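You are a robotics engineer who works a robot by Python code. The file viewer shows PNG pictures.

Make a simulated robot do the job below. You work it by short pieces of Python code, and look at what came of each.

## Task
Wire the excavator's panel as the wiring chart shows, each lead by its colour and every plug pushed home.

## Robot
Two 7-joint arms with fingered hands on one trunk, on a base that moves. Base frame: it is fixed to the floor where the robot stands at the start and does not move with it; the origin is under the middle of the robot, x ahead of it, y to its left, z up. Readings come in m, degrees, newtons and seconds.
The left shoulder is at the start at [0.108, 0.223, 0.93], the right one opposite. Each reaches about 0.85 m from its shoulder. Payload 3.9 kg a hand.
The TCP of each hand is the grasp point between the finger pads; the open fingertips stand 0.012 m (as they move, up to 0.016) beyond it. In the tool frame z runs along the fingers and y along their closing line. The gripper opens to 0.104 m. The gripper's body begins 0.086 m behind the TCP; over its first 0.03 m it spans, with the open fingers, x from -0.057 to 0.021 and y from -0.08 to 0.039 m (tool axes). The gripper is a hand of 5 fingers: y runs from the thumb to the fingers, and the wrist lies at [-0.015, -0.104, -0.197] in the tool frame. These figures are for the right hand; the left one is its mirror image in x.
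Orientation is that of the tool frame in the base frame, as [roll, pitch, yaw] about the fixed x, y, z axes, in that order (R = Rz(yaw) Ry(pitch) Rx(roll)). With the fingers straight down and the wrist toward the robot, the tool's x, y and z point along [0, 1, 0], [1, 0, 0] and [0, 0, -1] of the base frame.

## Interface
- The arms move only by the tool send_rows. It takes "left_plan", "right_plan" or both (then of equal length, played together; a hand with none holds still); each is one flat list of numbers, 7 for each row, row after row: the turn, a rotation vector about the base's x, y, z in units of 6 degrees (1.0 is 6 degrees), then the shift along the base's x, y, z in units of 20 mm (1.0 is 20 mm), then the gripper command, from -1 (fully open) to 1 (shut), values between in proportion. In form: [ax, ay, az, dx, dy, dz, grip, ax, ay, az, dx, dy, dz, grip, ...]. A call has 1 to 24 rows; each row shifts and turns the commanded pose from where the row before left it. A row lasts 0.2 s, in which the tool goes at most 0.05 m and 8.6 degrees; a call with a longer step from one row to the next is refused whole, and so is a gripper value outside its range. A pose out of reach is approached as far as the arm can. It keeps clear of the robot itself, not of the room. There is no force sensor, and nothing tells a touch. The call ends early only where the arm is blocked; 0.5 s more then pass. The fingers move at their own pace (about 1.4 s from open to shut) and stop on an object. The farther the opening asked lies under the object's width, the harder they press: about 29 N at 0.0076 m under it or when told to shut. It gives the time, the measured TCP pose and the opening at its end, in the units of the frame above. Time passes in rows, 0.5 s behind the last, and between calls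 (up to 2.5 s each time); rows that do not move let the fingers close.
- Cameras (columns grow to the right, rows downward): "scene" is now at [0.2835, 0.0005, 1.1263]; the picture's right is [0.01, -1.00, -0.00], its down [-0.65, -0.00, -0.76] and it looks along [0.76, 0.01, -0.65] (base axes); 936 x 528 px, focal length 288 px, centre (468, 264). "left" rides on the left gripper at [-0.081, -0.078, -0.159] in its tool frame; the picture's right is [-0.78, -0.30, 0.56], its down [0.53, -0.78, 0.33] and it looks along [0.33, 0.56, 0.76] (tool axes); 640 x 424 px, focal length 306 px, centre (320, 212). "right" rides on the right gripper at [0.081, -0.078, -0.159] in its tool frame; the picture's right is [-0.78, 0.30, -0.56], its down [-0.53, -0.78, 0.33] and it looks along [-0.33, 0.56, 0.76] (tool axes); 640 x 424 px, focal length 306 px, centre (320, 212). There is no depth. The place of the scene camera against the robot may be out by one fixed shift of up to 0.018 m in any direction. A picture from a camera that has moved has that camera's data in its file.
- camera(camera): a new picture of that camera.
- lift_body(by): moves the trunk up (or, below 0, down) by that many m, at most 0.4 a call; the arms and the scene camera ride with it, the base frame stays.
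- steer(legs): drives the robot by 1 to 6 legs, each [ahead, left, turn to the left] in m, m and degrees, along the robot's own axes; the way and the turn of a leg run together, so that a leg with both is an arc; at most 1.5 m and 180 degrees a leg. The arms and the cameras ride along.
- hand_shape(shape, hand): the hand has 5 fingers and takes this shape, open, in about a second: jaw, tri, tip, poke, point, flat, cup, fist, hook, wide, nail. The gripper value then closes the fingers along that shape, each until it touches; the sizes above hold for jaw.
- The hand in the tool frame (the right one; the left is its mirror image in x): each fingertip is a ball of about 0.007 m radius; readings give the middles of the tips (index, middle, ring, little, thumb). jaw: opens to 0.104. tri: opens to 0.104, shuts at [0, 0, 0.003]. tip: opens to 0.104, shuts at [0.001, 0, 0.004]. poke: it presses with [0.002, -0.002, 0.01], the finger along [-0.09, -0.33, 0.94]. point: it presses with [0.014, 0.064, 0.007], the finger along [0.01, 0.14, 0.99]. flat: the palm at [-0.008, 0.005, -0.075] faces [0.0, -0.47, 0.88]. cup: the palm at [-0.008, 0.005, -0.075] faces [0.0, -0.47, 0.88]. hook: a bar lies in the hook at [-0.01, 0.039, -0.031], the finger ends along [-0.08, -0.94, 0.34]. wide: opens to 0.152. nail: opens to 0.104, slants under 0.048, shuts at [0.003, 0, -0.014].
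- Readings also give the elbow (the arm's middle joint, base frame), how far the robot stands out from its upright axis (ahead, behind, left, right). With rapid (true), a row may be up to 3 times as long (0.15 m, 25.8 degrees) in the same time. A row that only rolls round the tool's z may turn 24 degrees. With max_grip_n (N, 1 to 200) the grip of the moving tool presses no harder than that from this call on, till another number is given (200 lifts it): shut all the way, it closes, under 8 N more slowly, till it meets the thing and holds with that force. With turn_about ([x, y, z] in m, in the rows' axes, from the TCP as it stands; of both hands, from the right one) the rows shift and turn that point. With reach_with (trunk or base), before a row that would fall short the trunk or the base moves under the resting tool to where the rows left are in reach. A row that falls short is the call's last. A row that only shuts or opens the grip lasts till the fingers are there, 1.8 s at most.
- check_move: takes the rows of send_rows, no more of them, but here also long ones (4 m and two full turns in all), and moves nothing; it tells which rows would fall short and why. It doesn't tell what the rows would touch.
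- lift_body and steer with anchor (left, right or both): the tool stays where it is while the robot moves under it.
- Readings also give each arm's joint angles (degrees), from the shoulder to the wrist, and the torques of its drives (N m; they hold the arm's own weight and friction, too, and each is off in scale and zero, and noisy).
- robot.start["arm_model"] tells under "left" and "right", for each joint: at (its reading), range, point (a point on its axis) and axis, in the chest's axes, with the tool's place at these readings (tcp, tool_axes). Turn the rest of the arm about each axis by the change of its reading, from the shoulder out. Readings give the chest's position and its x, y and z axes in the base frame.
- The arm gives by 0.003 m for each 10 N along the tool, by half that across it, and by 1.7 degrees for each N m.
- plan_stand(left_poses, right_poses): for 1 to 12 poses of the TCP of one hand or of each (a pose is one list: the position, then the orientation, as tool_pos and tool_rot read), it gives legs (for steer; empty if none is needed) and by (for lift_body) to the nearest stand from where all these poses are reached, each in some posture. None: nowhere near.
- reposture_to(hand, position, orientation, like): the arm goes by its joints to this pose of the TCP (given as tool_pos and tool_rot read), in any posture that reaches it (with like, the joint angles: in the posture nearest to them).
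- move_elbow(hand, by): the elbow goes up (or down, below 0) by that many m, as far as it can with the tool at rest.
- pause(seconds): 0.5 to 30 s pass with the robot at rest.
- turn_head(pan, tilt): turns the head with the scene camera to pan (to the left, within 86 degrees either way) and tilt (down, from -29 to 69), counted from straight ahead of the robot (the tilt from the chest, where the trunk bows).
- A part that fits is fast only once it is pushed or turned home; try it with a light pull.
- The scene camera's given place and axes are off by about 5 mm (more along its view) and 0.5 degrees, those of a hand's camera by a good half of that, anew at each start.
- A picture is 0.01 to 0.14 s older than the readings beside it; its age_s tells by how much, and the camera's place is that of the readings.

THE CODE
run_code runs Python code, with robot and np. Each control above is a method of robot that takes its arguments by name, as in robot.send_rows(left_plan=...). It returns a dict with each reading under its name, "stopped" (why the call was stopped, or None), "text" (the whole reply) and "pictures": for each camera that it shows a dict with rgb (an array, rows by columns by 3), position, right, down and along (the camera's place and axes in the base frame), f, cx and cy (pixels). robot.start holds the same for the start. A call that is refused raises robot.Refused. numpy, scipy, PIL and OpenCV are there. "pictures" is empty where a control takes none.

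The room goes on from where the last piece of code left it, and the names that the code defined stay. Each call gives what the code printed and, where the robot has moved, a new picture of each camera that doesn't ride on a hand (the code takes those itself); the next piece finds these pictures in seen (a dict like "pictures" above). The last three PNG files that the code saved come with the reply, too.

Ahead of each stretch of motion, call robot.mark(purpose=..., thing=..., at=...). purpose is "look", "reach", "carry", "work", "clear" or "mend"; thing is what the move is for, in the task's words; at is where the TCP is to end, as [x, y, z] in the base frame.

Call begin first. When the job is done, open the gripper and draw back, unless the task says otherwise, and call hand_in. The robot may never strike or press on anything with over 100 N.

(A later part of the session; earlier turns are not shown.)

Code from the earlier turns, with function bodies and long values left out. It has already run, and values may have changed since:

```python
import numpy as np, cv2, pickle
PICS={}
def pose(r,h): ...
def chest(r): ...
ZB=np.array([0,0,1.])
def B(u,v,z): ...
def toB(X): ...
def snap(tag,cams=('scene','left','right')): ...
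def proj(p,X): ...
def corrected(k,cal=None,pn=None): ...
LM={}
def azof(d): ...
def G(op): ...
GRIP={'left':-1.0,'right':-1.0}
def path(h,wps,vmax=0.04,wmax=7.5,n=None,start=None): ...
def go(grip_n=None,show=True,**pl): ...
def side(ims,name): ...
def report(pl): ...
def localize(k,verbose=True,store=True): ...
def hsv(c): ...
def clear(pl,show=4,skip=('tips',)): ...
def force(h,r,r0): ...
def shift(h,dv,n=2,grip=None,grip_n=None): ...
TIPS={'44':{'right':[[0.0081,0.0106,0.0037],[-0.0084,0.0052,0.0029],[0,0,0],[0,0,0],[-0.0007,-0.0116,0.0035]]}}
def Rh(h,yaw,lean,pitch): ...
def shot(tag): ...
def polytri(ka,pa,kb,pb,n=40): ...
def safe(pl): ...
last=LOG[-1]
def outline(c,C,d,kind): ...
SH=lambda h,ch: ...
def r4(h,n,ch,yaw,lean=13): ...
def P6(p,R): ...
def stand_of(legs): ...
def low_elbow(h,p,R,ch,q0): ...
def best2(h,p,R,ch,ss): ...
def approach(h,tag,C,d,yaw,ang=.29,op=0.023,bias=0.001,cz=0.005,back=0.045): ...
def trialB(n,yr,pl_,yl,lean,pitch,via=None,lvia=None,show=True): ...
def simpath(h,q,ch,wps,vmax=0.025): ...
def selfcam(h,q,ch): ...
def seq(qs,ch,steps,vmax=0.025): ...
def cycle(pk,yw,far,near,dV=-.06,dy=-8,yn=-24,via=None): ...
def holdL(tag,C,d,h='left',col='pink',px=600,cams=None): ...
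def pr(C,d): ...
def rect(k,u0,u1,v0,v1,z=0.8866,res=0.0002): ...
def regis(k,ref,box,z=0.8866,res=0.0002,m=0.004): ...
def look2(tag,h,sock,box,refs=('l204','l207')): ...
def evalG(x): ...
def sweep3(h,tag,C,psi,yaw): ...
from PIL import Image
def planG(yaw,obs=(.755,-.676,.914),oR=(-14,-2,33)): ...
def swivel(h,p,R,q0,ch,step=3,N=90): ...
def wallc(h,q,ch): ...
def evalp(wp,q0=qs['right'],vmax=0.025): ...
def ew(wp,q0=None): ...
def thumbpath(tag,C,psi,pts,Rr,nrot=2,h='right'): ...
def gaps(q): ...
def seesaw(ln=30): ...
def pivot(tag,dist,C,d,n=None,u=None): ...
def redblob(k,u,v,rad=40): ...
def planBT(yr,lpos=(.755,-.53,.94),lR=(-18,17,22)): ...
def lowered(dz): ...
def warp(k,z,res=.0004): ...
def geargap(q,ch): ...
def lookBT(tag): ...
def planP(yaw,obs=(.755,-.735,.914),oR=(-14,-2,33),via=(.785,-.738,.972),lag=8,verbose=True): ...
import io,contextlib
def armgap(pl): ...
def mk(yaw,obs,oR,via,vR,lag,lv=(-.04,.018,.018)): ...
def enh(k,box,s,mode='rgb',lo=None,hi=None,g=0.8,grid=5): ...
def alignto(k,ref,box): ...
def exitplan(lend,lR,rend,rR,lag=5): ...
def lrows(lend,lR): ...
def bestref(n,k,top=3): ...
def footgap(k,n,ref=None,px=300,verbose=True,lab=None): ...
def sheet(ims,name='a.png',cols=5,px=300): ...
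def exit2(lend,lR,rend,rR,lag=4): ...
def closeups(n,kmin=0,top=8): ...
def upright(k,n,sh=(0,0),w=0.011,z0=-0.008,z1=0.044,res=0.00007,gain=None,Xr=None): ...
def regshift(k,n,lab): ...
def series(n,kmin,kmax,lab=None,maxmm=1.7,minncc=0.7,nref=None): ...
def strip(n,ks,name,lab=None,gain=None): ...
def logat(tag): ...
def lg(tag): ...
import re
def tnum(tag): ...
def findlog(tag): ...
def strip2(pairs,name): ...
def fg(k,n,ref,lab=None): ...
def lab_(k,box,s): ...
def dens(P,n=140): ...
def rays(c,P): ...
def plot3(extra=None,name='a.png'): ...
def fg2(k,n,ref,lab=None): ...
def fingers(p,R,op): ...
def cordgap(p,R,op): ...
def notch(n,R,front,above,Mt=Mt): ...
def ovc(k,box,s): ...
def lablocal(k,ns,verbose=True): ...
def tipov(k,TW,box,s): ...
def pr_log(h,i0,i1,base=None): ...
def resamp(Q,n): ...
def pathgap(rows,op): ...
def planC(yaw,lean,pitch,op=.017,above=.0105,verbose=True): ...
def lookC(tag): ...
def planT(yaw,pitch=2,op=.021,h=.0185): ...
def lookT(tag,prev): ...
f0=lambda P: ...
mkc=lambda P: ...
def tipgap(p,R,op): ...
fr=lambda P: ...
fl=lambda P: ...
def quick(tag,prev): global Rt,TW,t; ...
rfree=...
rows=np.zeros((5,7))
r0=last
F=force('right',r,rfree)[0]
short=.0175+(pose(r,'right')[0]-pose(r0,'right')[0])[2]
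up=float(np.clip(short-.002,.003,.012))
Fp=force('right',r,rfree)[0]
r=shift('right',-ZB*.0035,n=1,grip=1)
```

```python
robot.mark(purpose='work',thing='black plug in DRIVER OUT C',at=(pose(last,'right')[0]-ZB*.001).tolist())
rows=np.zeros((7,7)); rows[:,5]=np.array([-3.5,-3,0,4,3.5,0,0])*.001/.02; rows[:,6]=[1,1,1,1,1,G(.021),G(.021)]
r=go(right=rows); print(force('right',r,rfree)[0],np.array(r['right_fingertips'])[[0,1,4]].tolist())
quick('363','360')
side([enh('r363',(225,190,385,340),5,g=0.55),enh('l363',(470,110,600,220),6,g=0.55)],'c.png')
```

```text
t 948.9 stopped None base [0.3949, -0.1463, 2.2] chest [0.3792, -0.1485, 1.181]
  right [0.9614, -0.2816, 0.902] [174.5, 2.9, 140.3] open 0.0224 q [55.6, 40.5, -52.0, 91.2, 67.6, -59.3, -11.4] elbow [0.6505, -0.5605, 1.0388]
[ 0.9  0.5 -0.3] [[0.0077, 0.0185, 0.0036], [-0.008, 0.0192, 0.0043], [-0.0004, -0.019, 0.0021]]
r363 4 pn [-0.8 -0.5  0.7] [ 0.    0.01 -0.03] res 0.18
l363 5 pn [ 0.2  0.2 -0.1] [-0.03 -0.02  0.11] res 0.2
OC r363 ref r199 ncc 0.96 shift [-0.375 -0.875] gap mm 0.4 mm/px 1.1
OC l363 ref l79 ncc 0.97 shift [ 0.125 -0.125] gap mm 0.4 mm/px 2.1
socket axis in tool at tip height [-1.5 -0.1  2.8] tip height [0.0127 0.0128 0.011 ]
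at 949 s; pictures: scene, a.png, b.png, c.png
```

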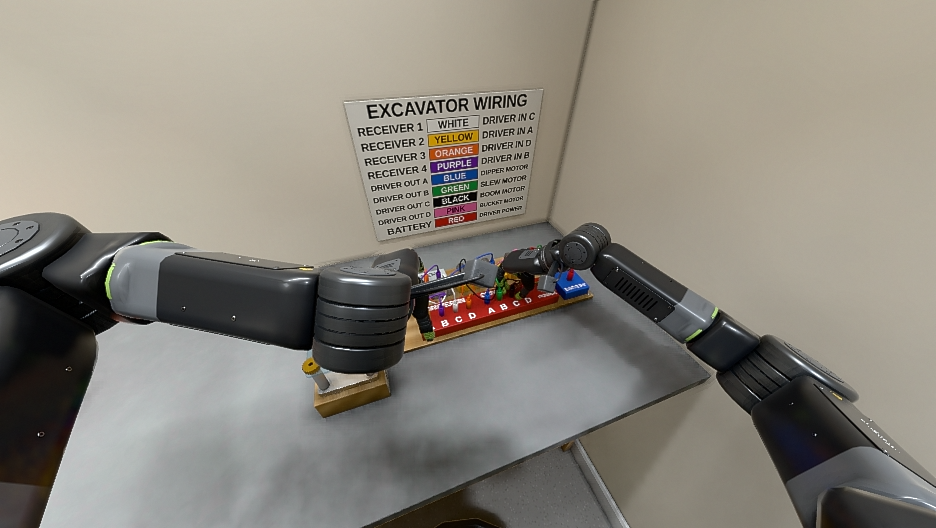

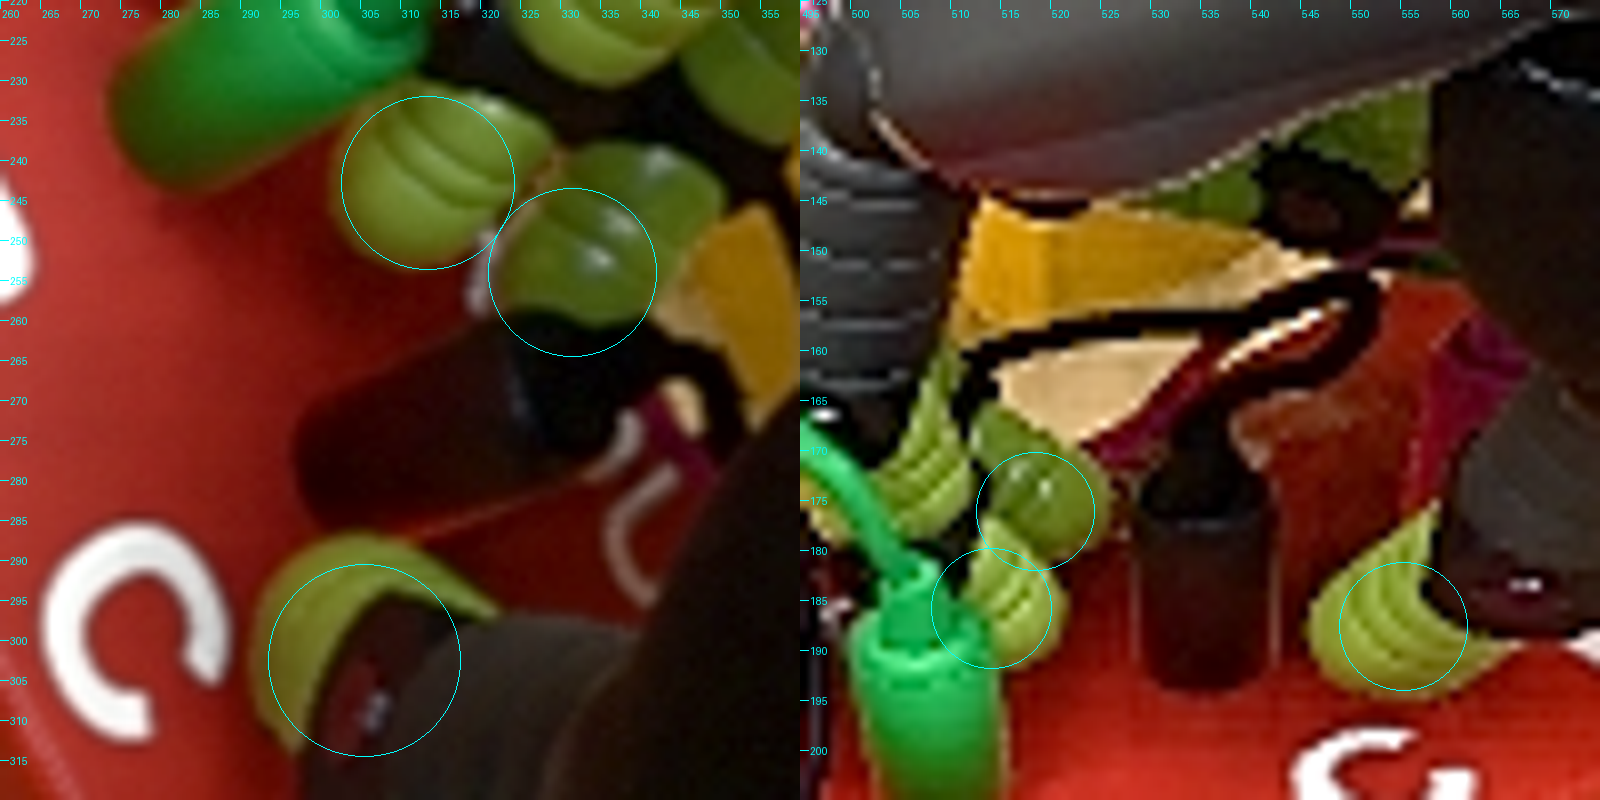

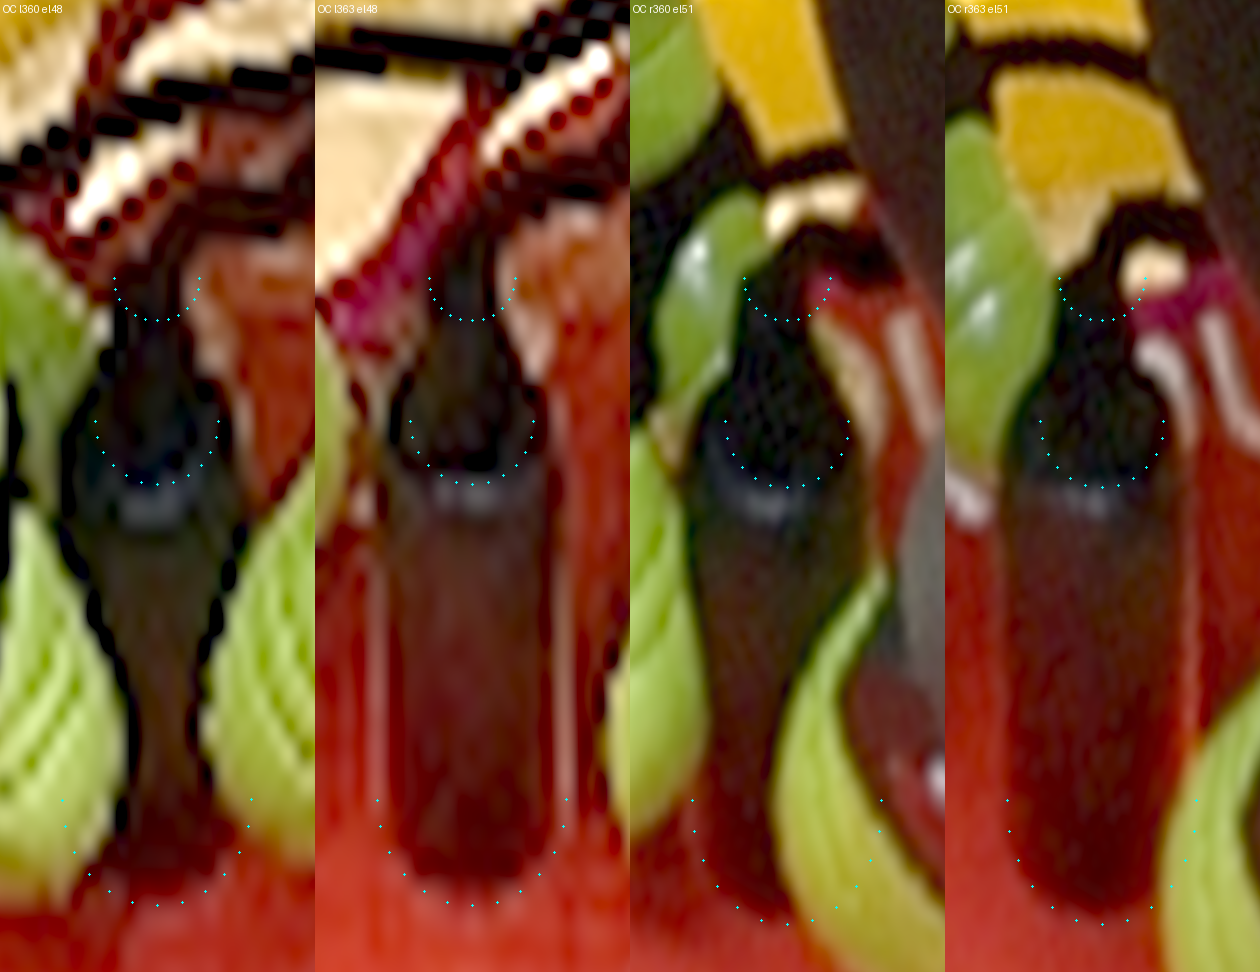

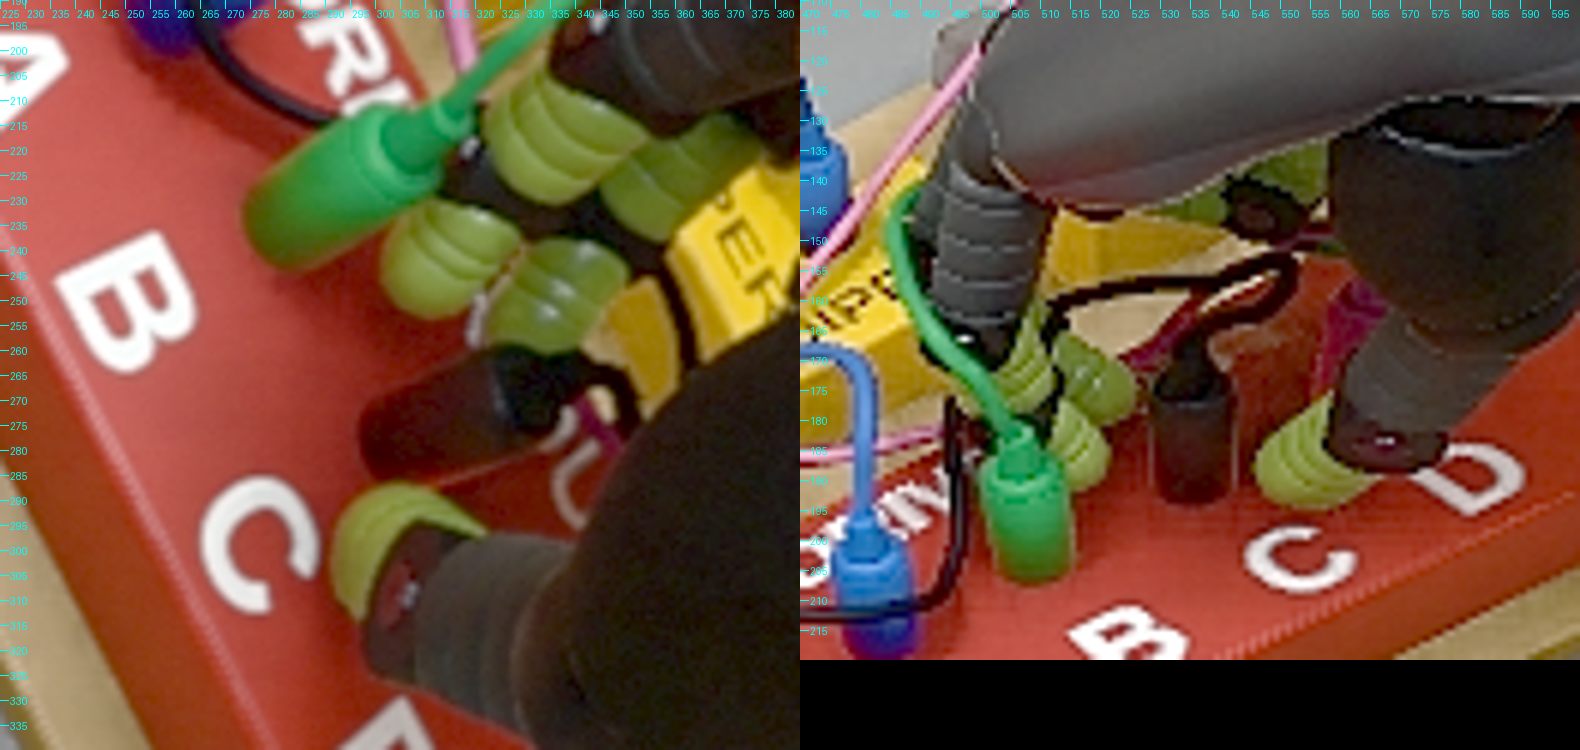

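```python
ch=chest(last); p0,R0=pose(last,'right')
pe=B(.838,-.553,.995)
rr=path('right',[(p0+B(-.0005,-.0008,.022),R0,G(.021),0.011),(p0+B(-.002,-.0005,.045),R0,G(.021),0.014),(p0+B(-.002,.001,.070),Rh('right',31,-2,6),G(.021),0.018),(pe,Rh('right',28,0,4),G(.022),0.018)])
pl=dict(right=rr); report(pl); clear(pl)
if safe(pl):
    robot.mark(purpose='clear',thing='black plug in DRIVER OUT C',at=pe.tolist())
    go(**pl); shot('364')
    Image.fromarray(PICS['r364']['rgb']).resize((1600,1060),Image.BICUBIC).save('a.png')
    enh('l364',(400,60,620,240),6,g=0.6).save('b.png')
```

```text
right 8 q [ 66.  39. -50.  92.  70. -71.  -1.] elbow end [ 0.48 -0.73  1.08] minV -0.737 minZ 1.038 wrist [ 0.74 -0.62  1.18] err 0.0 margin 44.0
[(-0.018, 'r:pOC', 0, 'tips'), (-0.001, 'r:pOB', 0, 'fing'), (0.006, 'r:pOD', 0, 'thumb'), (0.02, 'r:pOA', 0, 'fing')]
safe
t 954.0 stopped None base [0.3949, -0.1463, 2.2] chest [0.3796, -0.1486, 1.181]
  right [0.966, -0.278, 0.9936] [176.1, 0.1, 135.3] open 0.0217 q [65.5, 38.9, -49.4, 92.2, 69.7, -71.5, -1.3] elbow [0.6723, -0.5501, 1.0776]
at 955 s; pictures: scene, a.png, b.png
```

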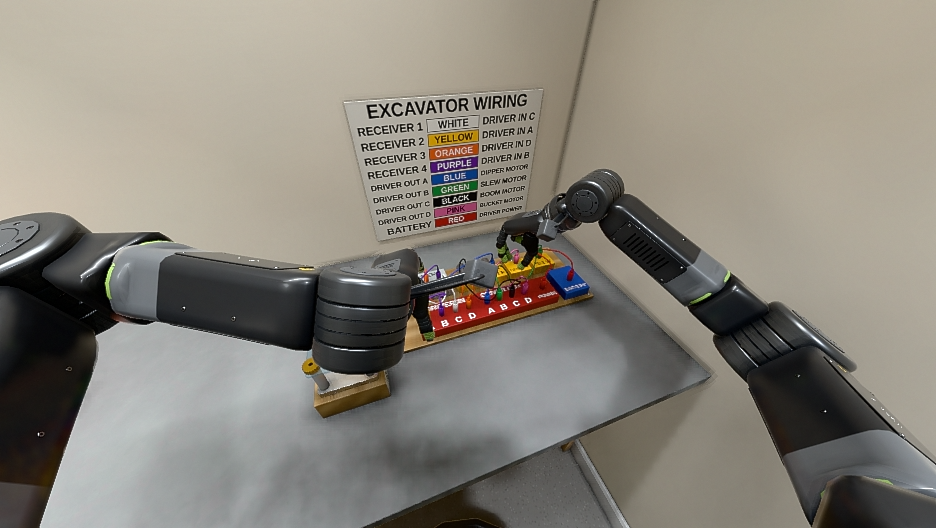

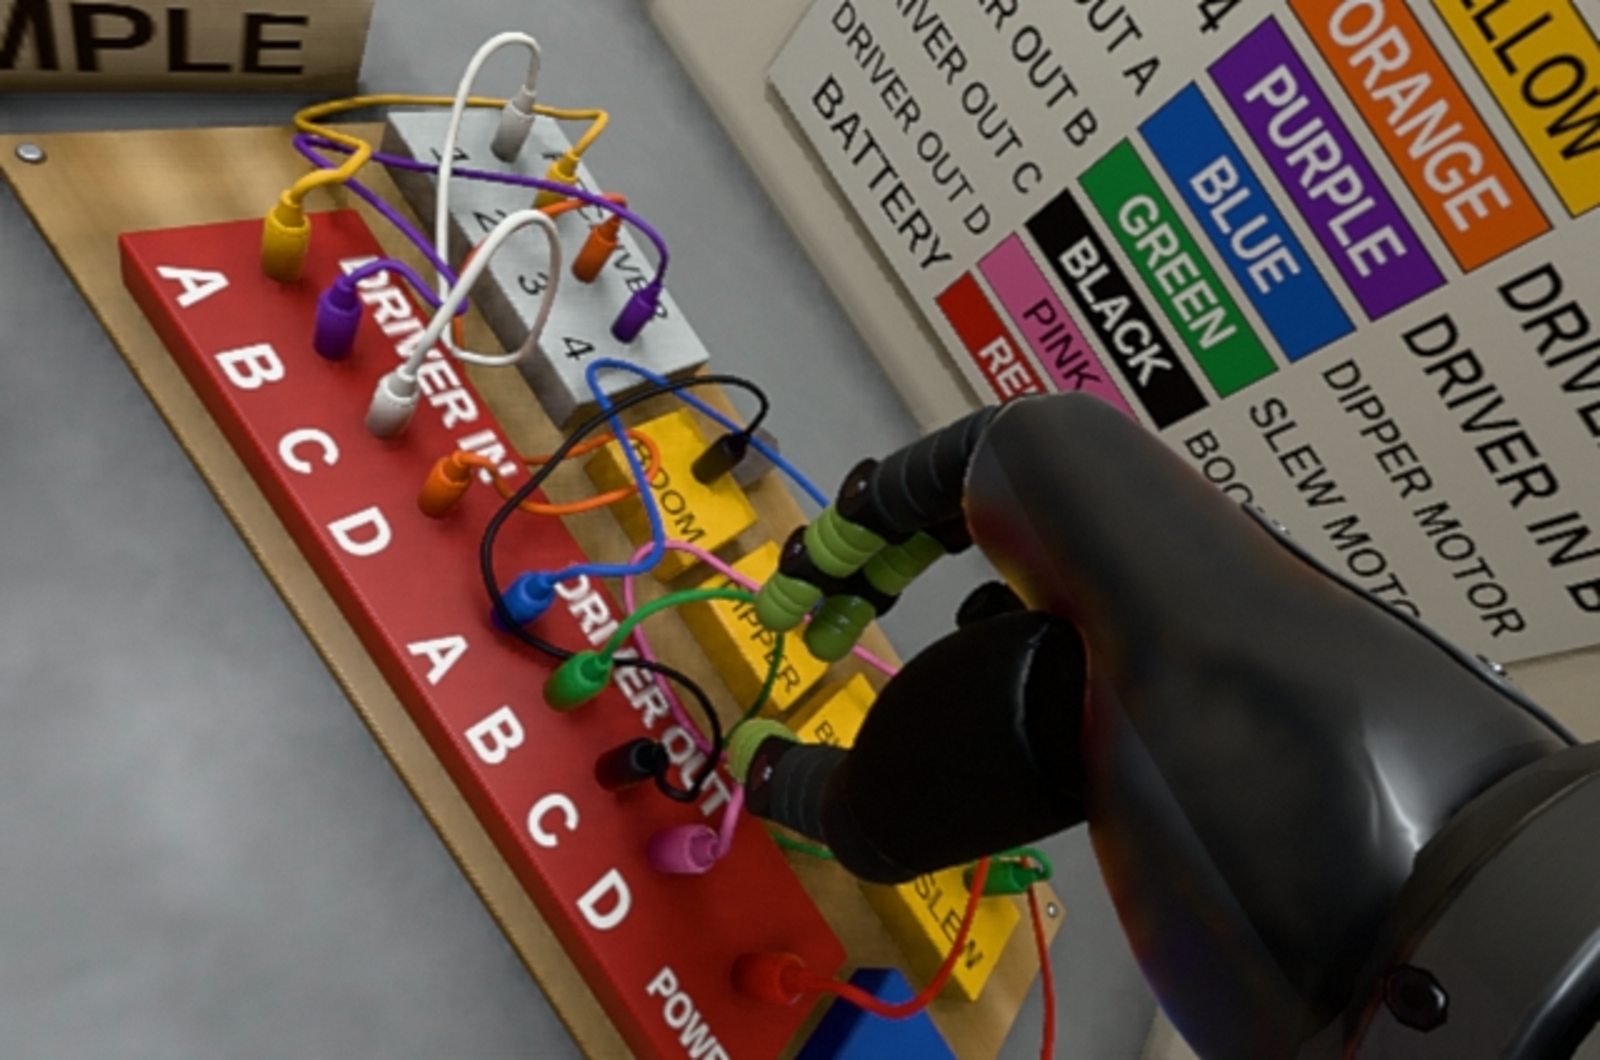

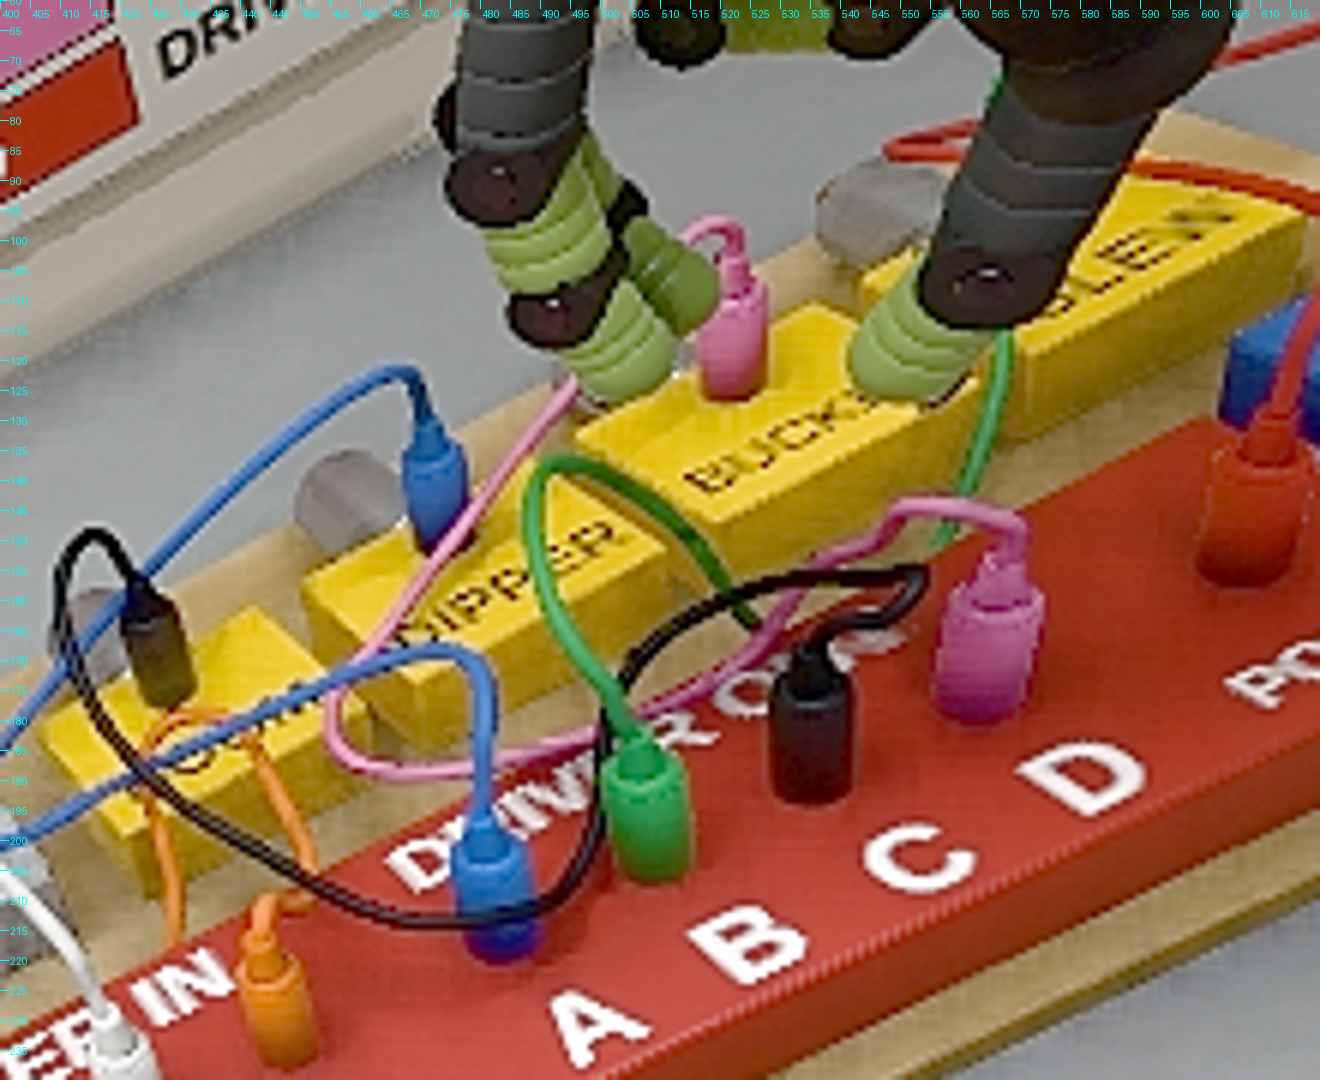

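```python
for k,ns in (('l364',['IA','IC','ID','OA','OB','OC','OD']),('r364',['IC','ID','OA','OB','OC','OD']),('l342',['IA','IC','ID','OA','OB','OC','OD']),('r342',['IC','ID','OA','OB','OC','OD'])): lablocal(k,ns,True)
side([upright(k,n,gain=200,z0=-.012,z1=.046,w=.011,res=.0001) for n in['OA','OB','OC','OD'] for k in['l342','l364']],'a.png')
side([upright(k,n,gain=200,z0=-.016,z1=.046,w=.011,res=.0001) for n in['OA','OB','OC','OD'] for k in['r342','r364']],'b.png')
side([upright(k,n,gain=220,z0=-.012,z1=.046,w=.011,res=.0001) for n in['Boom','Dipper','Bucket'] for k in['l364','r342']]+[upright('r364','Boom',gain=220,z0=-.012,z1=.046,w=.011,res=.0001)],'c.png')
```

```text
IA 0.98 [ 0.25 -0.25] -0.0
   IC 0.98 [0.5   0.125] 0.8
   ID 0.99 [0.5   0.125] 0.5
   OA 0.99 [0.625 0.125] 0.7
   OB 0.99 [0.75  0.125] 0.4
   OC 0.99 [0.875 0.125] 0.5
   OD 0.99 [1.125 0.125] 0.2
l364 7 pn [ 0.3  0.  -0.3] [-0.02 -0.02  0.13] res 0.2
   IC 0.99 [-0.125  0.125] 0.6
   ID 0.99 [0.    0.375] 0.5
   OA 0.99 [0.25  0.625] 1.0
   OB 0.98 [0.25  0.625] 1.2
   OC 0.98 [0.375 0.75 ] 0.6
   OD 0.98 [0.5   0.875] -0.1
r364 6 pn [ 0.4  0.5 -0.9] [ 0.01 -0.   -0.02] res 0.11
   IA 0.98 [-0.25   1.375] -0.0
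   IC 0.98 [0.25 1.5 ] 0.8
   ID 0.99 [0.375 1.375] 0.4
   OA 0.99 [0.5   1.375] 1.0
   OB 0.99 [0.625 1.25 ] 0.8
   OC 0.99 [0.625 1.25 ] 2.7
   OD 0.99 [0.75 1.25] 0.2
l342 7 pn [ 1.3 -0.5 -0.4] [-0.02 -0.09  0.  ] res 0.24
   IC 0.98 [-0.125 -1.25 ] 0.5
   ID 0.99 [-0.375 -1.375] 0.3
   OA 0.99 [-0.125 -1.5  ] 0.4
   OB 0.98 [-0.125 -1.125] 1.2
   OC 0.98 [-0.25  -1.125] 3.0
   OD 0.93 [-0.25 -1.  ] -0.0
r342 6 pn [ 0.  -0.7 -0.6] [-0.05  0.    0.03] res 0.26
at 955 s; pictures: a.png, b.png, c.png
```

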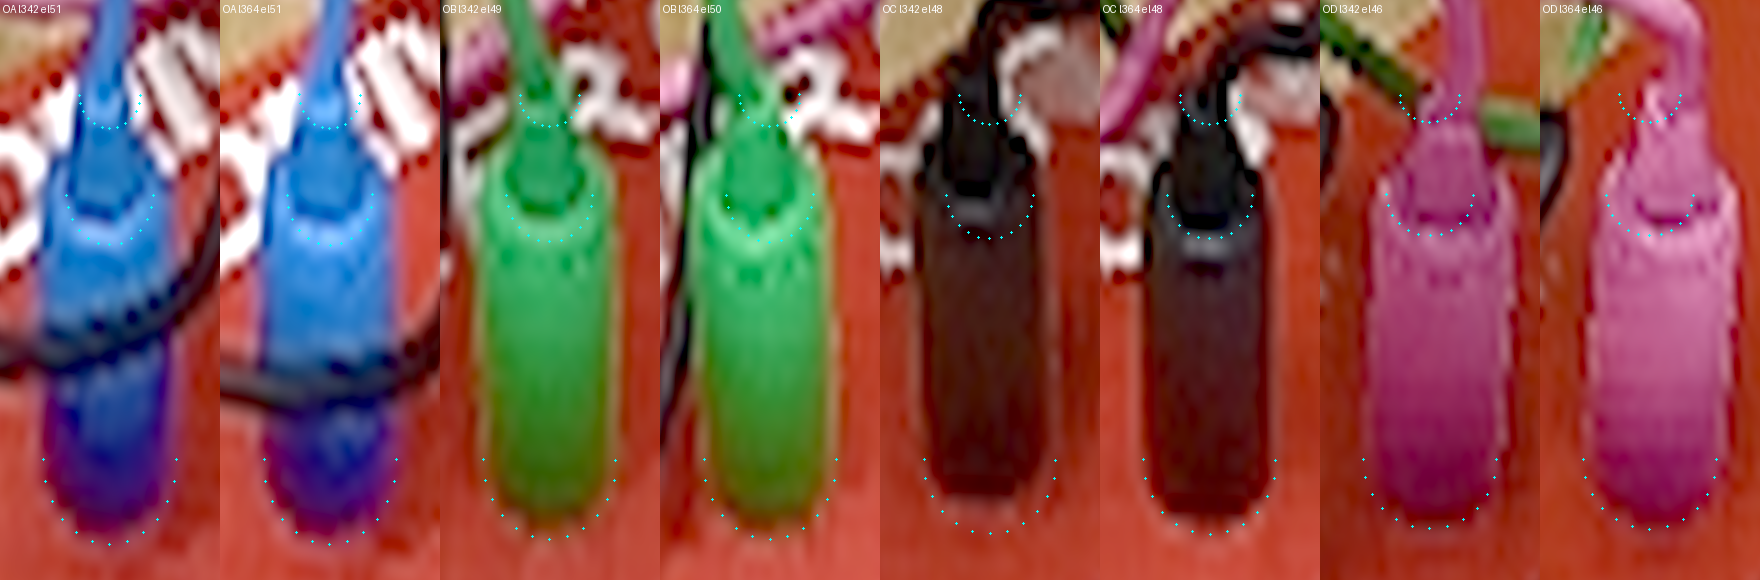

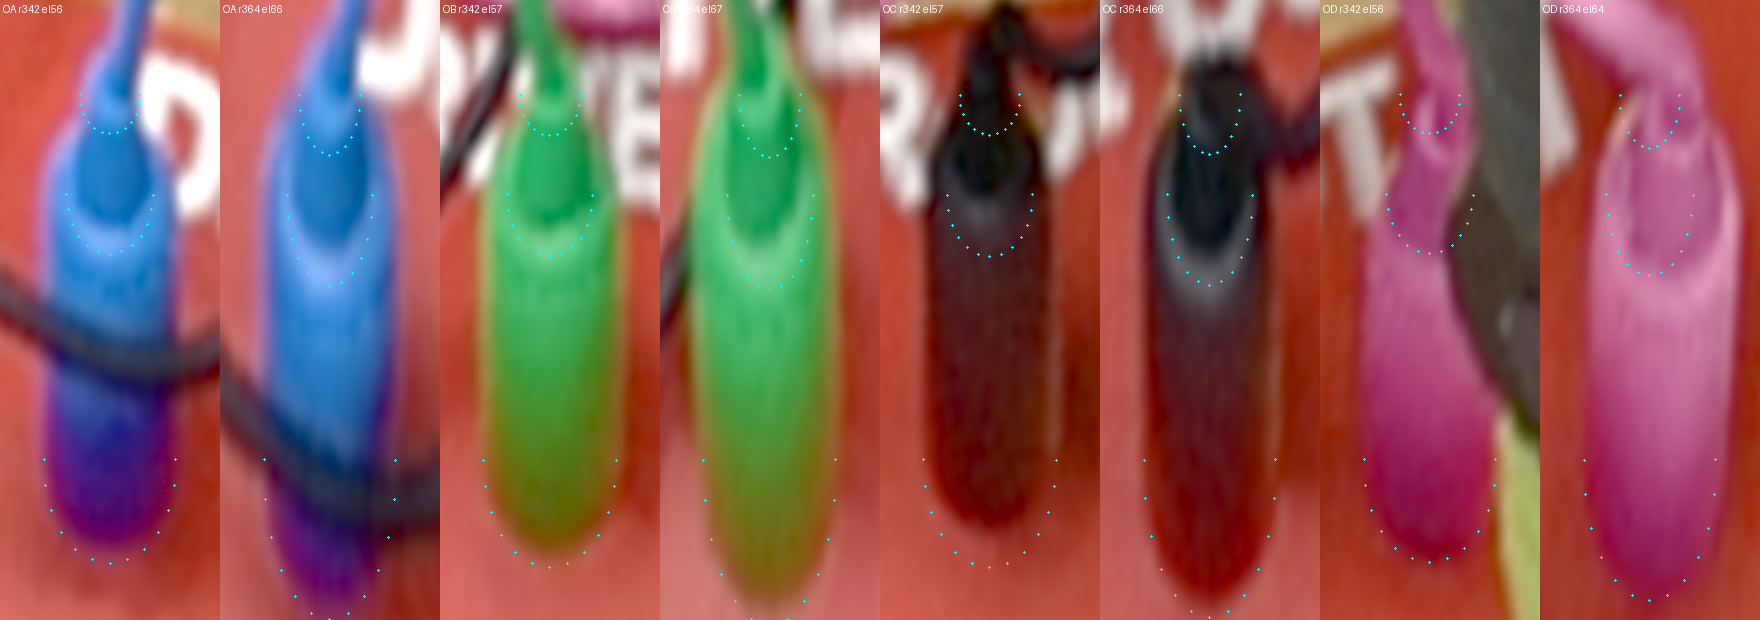

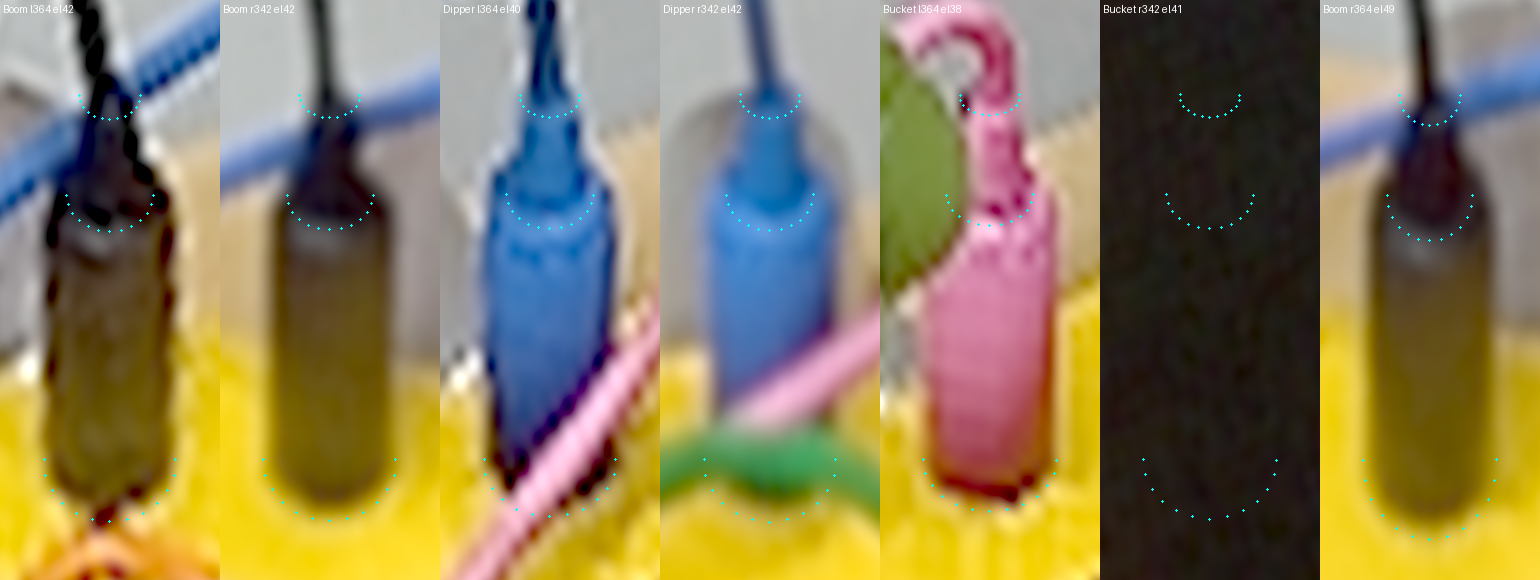

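```python
def gapv(k,n):
    buf=io.StringIO()
    with contextlib.redirect_stdout(buf): footgap(k,n,lab=(-0.036,-0.014) if n[0] in 'IO' and len(n)==2 else None)
    s=buf.getvalue()
    if not s: return None
    return float(re.search(r'gap mm (\S+)',s).group(1)),float(re.search(r'ncc (\S+)',s).group(1))
for cam in 'lr':
    for x in ['278','279','280','282','290','305','308','310','311','312','313','314','315','316','317','322','328','329','330','336','340','341','342','343','350','356','357','360','363','364']:
        k=cam+x
        if k in PICS:
            c=corrected(k); uv=proj(c,LM['OB']); v=c['position']-LM['OB']
            if 20<uv[0]<620 and 20<uv[1]<404 and v@c['along']<0:
                try: print(k,'az',round(azof(v)),'el',round(np.degrees(np.arcsin(v[2]/np.linalg.norm(v)))),'d %.2f'%np.linalg.norm(v),[(n,gapv(k,n)) for n in('OA','OB','OD')])
                except Exception as e: print(k,e)
```

```text
l278 az 163 el 69 d 0.23 [('OA', (1.6, 0.95)), ('OB', (4.6, 0.99)), ('OD', (0.4, 0.99))]
l279 az 155 el 40 d 0.33 [('OA', (0.8, 0.99)), ('OB', (0.4, 0.99)), ('OD', (0.8, 0.99))]
l280 az 155 el 40 d 0.33 [('OA', (0.9, 0.99)), ('OB', (0.4, 0.99)), ('OD', (0.5, 0.99))]
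l282 az 155 el 41 d 0.33 [('OA', (0.8, 0.99)), ('OB', (0.4, 0.99)), ('OD', (0.6, 0.99))]
l290 az 158 el 54 d 0.50 [('OA', (0.7, 0.98)), ('OB', (0.2, 0.99)), ('OD', (1.1, 0.99))]
l311 az -145 el 64 d 0.32 [('OA', None), ('OB', (-0.6, 1.0)), ('OD', (1.3, 0.98))]
l312 az 146 el 49 d 0.42 [('OA', (1.1, 0.99)), ('OB', (0.6, 0.99)), ('OD', (0.4, 0.99))]
l313 az 145 el 49 d 0.42 [('OA', (1.5, 0.99)), ('OB', (0.7, 0.99)), ('OD', (-0.0, 0.71))]
l314 az 146 el 49 d 0.42 [('OA', (1.4, 0.99)), ('OB', (0.8, 0.99)), ('OD', (2.6, 0.73))]
l315 az 146 el 49 d 0.43 [('OA', (1.2, 0.99)), ('OB', (0.9, 0.99)), ('OD', (2.7, 0.67))]
l316 az 145 el 49 d 0.42 [('OA', (0.7, 0.98)), ('OB', (0.4, 0.99)), ('OD', (0.5, 0.62))]
l317 az 145 el 50 d 0.42 [('OA', (1.1, 0.99)), ('OB', (0.6, 0.99)), ('OD', (2.1, 0.99))]
l322 az 145 el 50 d 0.42 [('OA', (1.0, 0.99)), ('OB', (0.5, 0.99)), ('OD', (2.0, 0.97))]
l328 az 145 el 49 d 0.42 [('OA', (1.4, 0.99)), ('OB', (0.5, 0.99)), ('OD', (-0.3, 0.99))]
l329 az 146 el 49 d 0.42 [('OA', (1.1, 0.99)), ('OB', (0.7, 0.99)), ('OD', (-0.2, 0.99))]
l330 az 145 el 50 d 0.42 [('OA', (1.3, 0.99)), ('OB', (0.5, 0.99)), ('OD', (-0.1, 0.99))]
l336 az 145 el 49 d 0.42 [('OA', (0.4, 0.99)), ('OB', (0.7, 0.99)), ('OD', (2.3, 0.99))]
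l340 az 145 el 49 d 0.42 [('OA', (0.8, 0.99)), ('OB', (0.9, 0.98)), ('OD', (2.5, 0.99))]
l341 az 145 el 49 d 0.42 [('OA', (0.8, 0.99)), ('OB', (0.8, 0.99)), ('OD', (-0.1, 0.99))]
l342 az 145 el 49 d 0.42 [('OA', (1.1, 0.99)), ('OB', (0.4, 0.99)), ('OD', (-0.1, 0.99))]
l343 az 145 el 49 d 0.42 [('OA', (0.3, 0.99)), ('OB', (0.7, 0.99)), ('OD', (-0.2, 0.99))]
l350 az 145 el 50 d 0.42 [('OA', (0.9, 0.99)), ('OB', (0.6, 0.99)), ('OD', (-2.7, 0.97))]
l356 az 145 el 50 d 0.42 [('OA', (0.7, 0.99)), ('OB', (0.5, 0.99)), ('OD', (4.6, 0.99))]
l357 az 145 el 50 d 0.42 [('OA', (0.9, 0.99)), ('OB', (0.7, 0.99)), ('OD', (-3.5, 0.99))]
l360 az 145 el 50 d 0.42 [('OA', (0.3, 0.99)), ('OB', (0.6, 0.99)), ('OD', (-0.4, 0.99))]
l363 az 145 el 50 d 0.42 [('OA', (0.2, 0.99)), ('OB', (0.4, 0.99)), ('OD', (-1.5, 0.9))]
l364 az 145 el 50 d 0.42 [('OA', (0.3, 0.99)), ('OB', (0.1, 0.99)), ('OD', (0.1, 0.99))]
r278 az -171 el 30 d 0.24 [('OA', None), ('OB', (0.2, 1.0)), ('OD', (0.4, 1.0))]
r290 az 167 el 40 d 0.28 [('OA', (0.6, 0.99)), ('OB', (0.5, 0.99)), ('OD', (1.1, 0.32))]
r312 az -180 el 25 d 0.33 [('OA', (0.8, 0.97)), ('OB', (0.6, 0.99)), ('OD', (-3.6, 0.95))]
r313 az 168 el 25 d 0.22 [('OA', (0.7, 0.99)), ('OB', (0.5, 0.99)), ('OD', (5.5, 0.68))]
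r314 az 168 el 24 d 0.21 [('OA', (0.8, 0.99)), ('OB', (0.4, 0.99)), ('OD', (-2.7, 0.58))]
r315 az 169 el 24 d 0.21 [('OA', (0.6, 0.99)), ('OB', (0.4, 0.99)), ('OD', (-0.8, 0.53))]
r316 az 170 el 28 d 0.24 [('OA', (0.7, 0.99)), ('OB', (0.4, 0.99)), ('OD', (-3.4, 0.98))]
r317 az -177 el 53 d 0.22 [('OA', (1.4, 0.99)), ('OB', (0.7, 0.99)), ('OD', (1.3, 0.98))]
r322 az -178 el 56 d 0.21 [('OA', (1.1, 0.99)), ('OB', (0.6, 0.99)), ('OD', (4.3, 0.99))]
r328 az -172 el 49 d 0.27 [('OA', (0.5, 0.99)), ('OB', (0.8, 0.97)), ('OD', (0.2, 0.97))]
r329 az 180 el 40 d 0.26 [('OA', (0.5, 0.99)), ('OB', (0.4, 0.99)), ('OD', (-0.0, 0.99))]
r330 az -177 el 58 d 0.21 [('OA', (1.1, 0.99)), ('OB', (0.5, 0.99)), ('OD', (-0.7, 0.98))]
r336 az -177 el 57 d 0.23 [('OA', (1.1, 0.99)), ('OB', (1.0, 0.98)), ('OD', (-0.2, 0.99))]
r340 az -177 el 57 d 0.23 [('OA', (1.2, 0.99)), ('OB', (1.3, 0.98)), ('OD', (-0.0, 0.98))]
r341 az -176 el 57 d 0.28 [('OA', (0.2, 0.99)), ('OB', (1.2, 0.98)), ('OD', (-0.7, 0.99))]
r342 az -176 el 57 d 0.28 [('OA', (0.4, 0.99)), ('OB', (1.2, 0.98)), ('OD', (-0.2, 0.93))]
r343 az -176 el 57 d 0.21 [('OA', (0.9, 0.99)), ('OB', (0.9, 0.99)), ('OD', (2.0, 0.98))]
r350 az -178 el 53 d 0.21 [('OA', (0.8, 0.99)), ('OB', (1.3, 0.99)), ('OD', (-3.0, 0.99))]
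r356 az -178 el 56 d 0.22 [('OA', (0.9, 0.99)), ('OB', (1.0, 0.98)), ('OD', (-0.0, 0.98))]
r357 az -178 el 53 d 0.21 [('OA', (0.9, 0.99)), ('OB', (1.0, 0.99)), ('OD', (-0.3, 0.99))]
r360 az -178 el 52 d 0.20 [('OA', (0.9, 0.99)), ('OB', (1.0, 0.99)), ('OD', (-0.4, 0.98))]
r363 az -178 el 52 d 0.20 [('OA', (0.8, 0.99)), ('OB', (1.0, 0.99)), ('OD', (1.0, 0.99))]
r364 az 178 el 67 d 0.28 [('OA', (0.8, 0.99)), ('OB', (1.1, 0.99)), ('OD', (-0.1, 0.99))]
at 955 s; pictures: none, as the robot has not moved
```

```python
print(toB(pose(last,'right')[0]).round(4), GRIP)
good=[]
for k in PICS:
    if k[0] in 'lr' and k[1:].isdigit() and int(k[1:])>=150:
        try: c=corrected(k)
        except Exception: continue
        X=LM['Dipper']; uv=proj(c,X); v=c['position']-X; el=np.degrees(np.arcsin(v[2]/np.linalg.norm(v)))
        if 30<uv[0]<610 and 30<uv[1]<394 and v@c['along']<0 and np.linalg.norm(v)<0.36 and el<52:
            try: g=gapv(k,'Dipper'); b=gapv(k,'Boom') if 30<proj(c,LM['Boom'])[0]<610 and 30<proj(c,LM['Boom'])[1]<394 else None
            except Exception as e: continue
            if g and g[1]>0.93: good.append(k); print(k,'az',round(azof(v)),'el',round(el),'d %.2f'%np.linalg.norm(v),'Dipper',g,'Boom',b)
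side([enh('r342',(250,190,370,300),7,g=.6),enh('l364',(440,85,550,200),7,g=.6)],'a.png')
enh('r364',(230,190,380,300),8,g=.6).save('b.png')
```

```text
[ 0.8387 -0.5542  0.9936] {'left': -1.0, 'right': 0.5769230769230769}
r198 az -173 el 25 d 0.35 Dipper (1.1, 0.94) Boom (0.4, 0.64)
at 955 s; pictures: a.png, b.png
```

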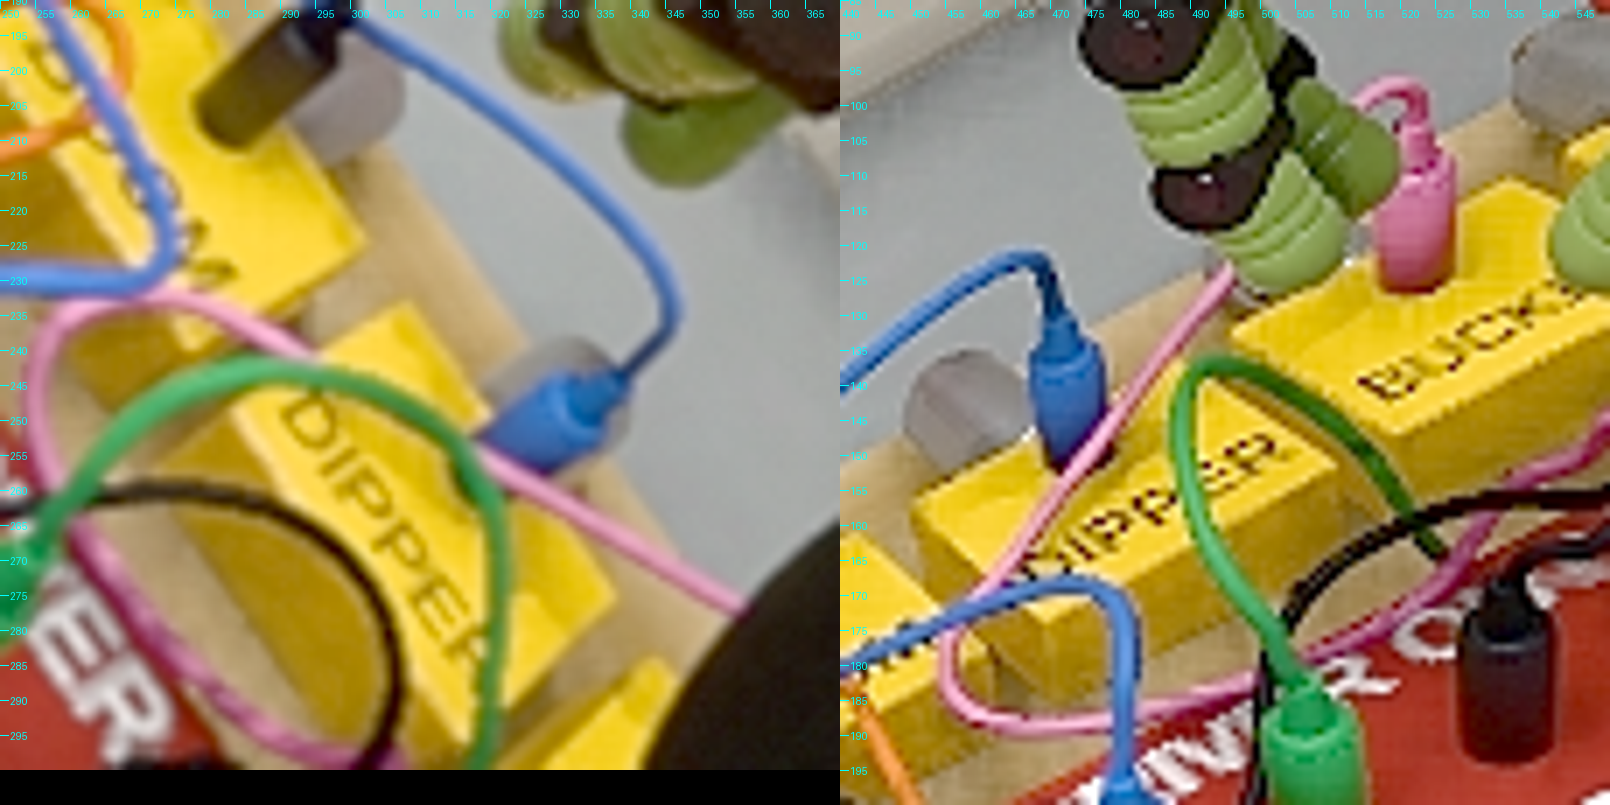

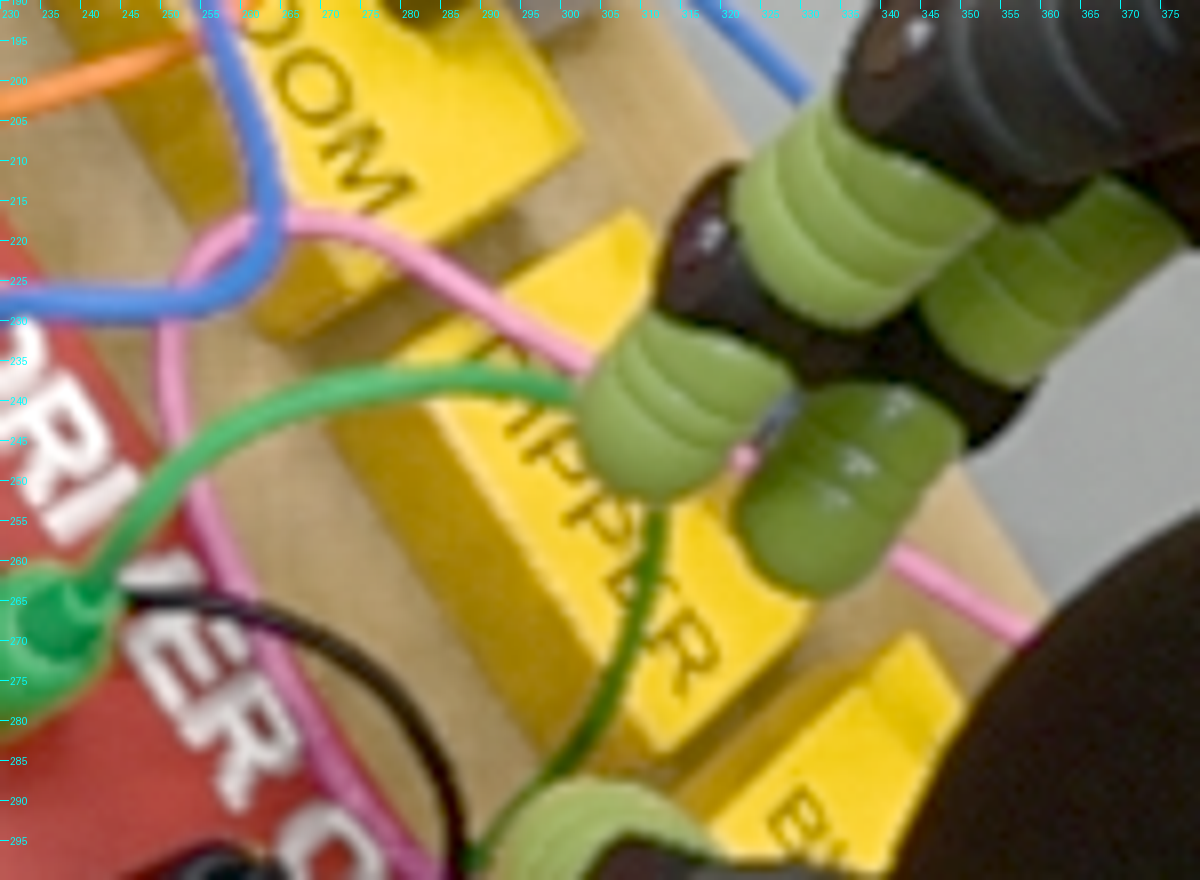

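```python
fl=lambda P:[(440+(x-840)/7,85+y/7) for x,y in P]; fr=lambda P:[(250+x/7,190+y/7) for x,y in P]; f4=lambda P:[(230+x/8,190+y/8) for x,y in P]
pl_=fl([(947,660),(965,612),(1010,555),(1050,500),(1085,455),(1130,395),(1180,332),(1225,275)])
pr_=fr([(60,330),(130,297),(200,305),(300,352),(400,405),(490,460),(600,527),(745,608)])
pr4=f4([(165,380),(185,275),(240,228),(310,222),(390,248),(480,298),(580,362),(745,460),(900,558),(1025,635)])
print('pink r342'); polytri('l364',pl_,'r342',pr_); print('pink r364'); polytri('l364',pl_,'r364',pr4)
bl_=fl([(1050,305),(1042,270),(1020,259),(970,285),(910,330),(845,388)])
br_=fr([(625,378),(665,335),(673,300),(640,240),(570,180),(480,112),(400,52),(350,20)])
print('blue'); polytri('l364',bl_,'r342',br_)
print(toB(LM['Dipper']),toB(LM['Boom']),toB(LM['Bucket']))
ks=[k for k in ['r198','r199','r200','r203','r230','r231','r232','r271','r272','r278','r290','r312','r313','r316','r328','r329','l279','l282','l312','l329'] if k in PICS]
ims=[]
for k in ks:
    c=corrected(k); uv=proj(c,LM['Dipper']); v=c['position']-LM['Dipper']
    if 20<uv[0]<620 and 20<uv[1]<404 and v@c['along']<0: ims.append(upright(k,'Dipper',gain=220,z0=-.012,z1=.046,w=.010,res=.00012))
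side(ims[:10],'a.png'); side(ims[10:] or ims[:1],'b.png')
```

```text
pink r342
(455.2857142857143, 179.28571428571428) [[0.9105, -0.5041, -0.0002]]
(457.85714285714283, 172.42857142857144) [[0.9178, -0.5129, 0.0015]]
(464.2857142857143, 164.28571428571428) [[0.9175, -0.5236, 0.0098]]
(470.0, 156.42857142857144) [[0.9208, -0.5349, 0.0143]]
(475.0, 150.0) [[0.924, -0.5448, 0.0172]]
(481.42857142857144, 141.42857142857144) [[0.9303, -0.5588, 0.0194]]
(488.57142857142856, 132.42857142857144) [[0.9342, -0.5725, 0.0238]]
(495.0, 124.28571428571428) [[0.9363, -0.5838, 0.0292]]
pink r364
(455.2857142857143, 179.28571428571428) [[0.9114, -0.5045, -0.0012]]
(457.85714285714283, 172.42857142857144) [[0.9341, -0.5205, -0.0153]]
(464.2857142857143, 164.28571428571428) [[0.9364, -0.5331, -0.0094]]
(470.0, 156.42857142857144) [[0.9462, -0.5483, -0.0107]]
(475.0, 150.0) [[0.9435, -0.5556, -0.0016]]
(481.42857142857144, 141.42857142857144) [[0.953, -0.5722, -0.002]]
(488.57142857142856, 132.42857142857144) [[0.9545, -0.5851, 0.0052]]
(495.0, 124.28571428571428) [[0.9528, -0.5946, 0.0144]]
blue
(470.0, 128.57142857142856) [[0.8795, -0.5183, 0.0923], [0.9435, -0.5534, 0.0381]]
(468.85714285714283, 123.57142857142857) [[0.9031, -0.5308, 0.08], [0.9409, -0.5515, 0.0489]]
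(465.7142857142857, 122.0) [[0.9416, -0.5481, 0.0533]]
(458.57142857142856, 125.71428571428572) [[0.9381, -0.5361, 0.0566], [0.9664, -0.5504, 0.0339]]
(450.0, 132.14285714285714) [[0.9439, -0.5261, 0.0496], [1.0081, -0.556, -0.0025]]
(440.7142857142857, 140.42857142857144) [[0.9465, -0.5125, 0.0429]]
[ 0.9417 -0.5535  0.8867] [ 0.9429 -0.4818  0.8867] [ 0.9402 -0.6255  0.8867]
at 955 s; pictures: a.png, b.png
```

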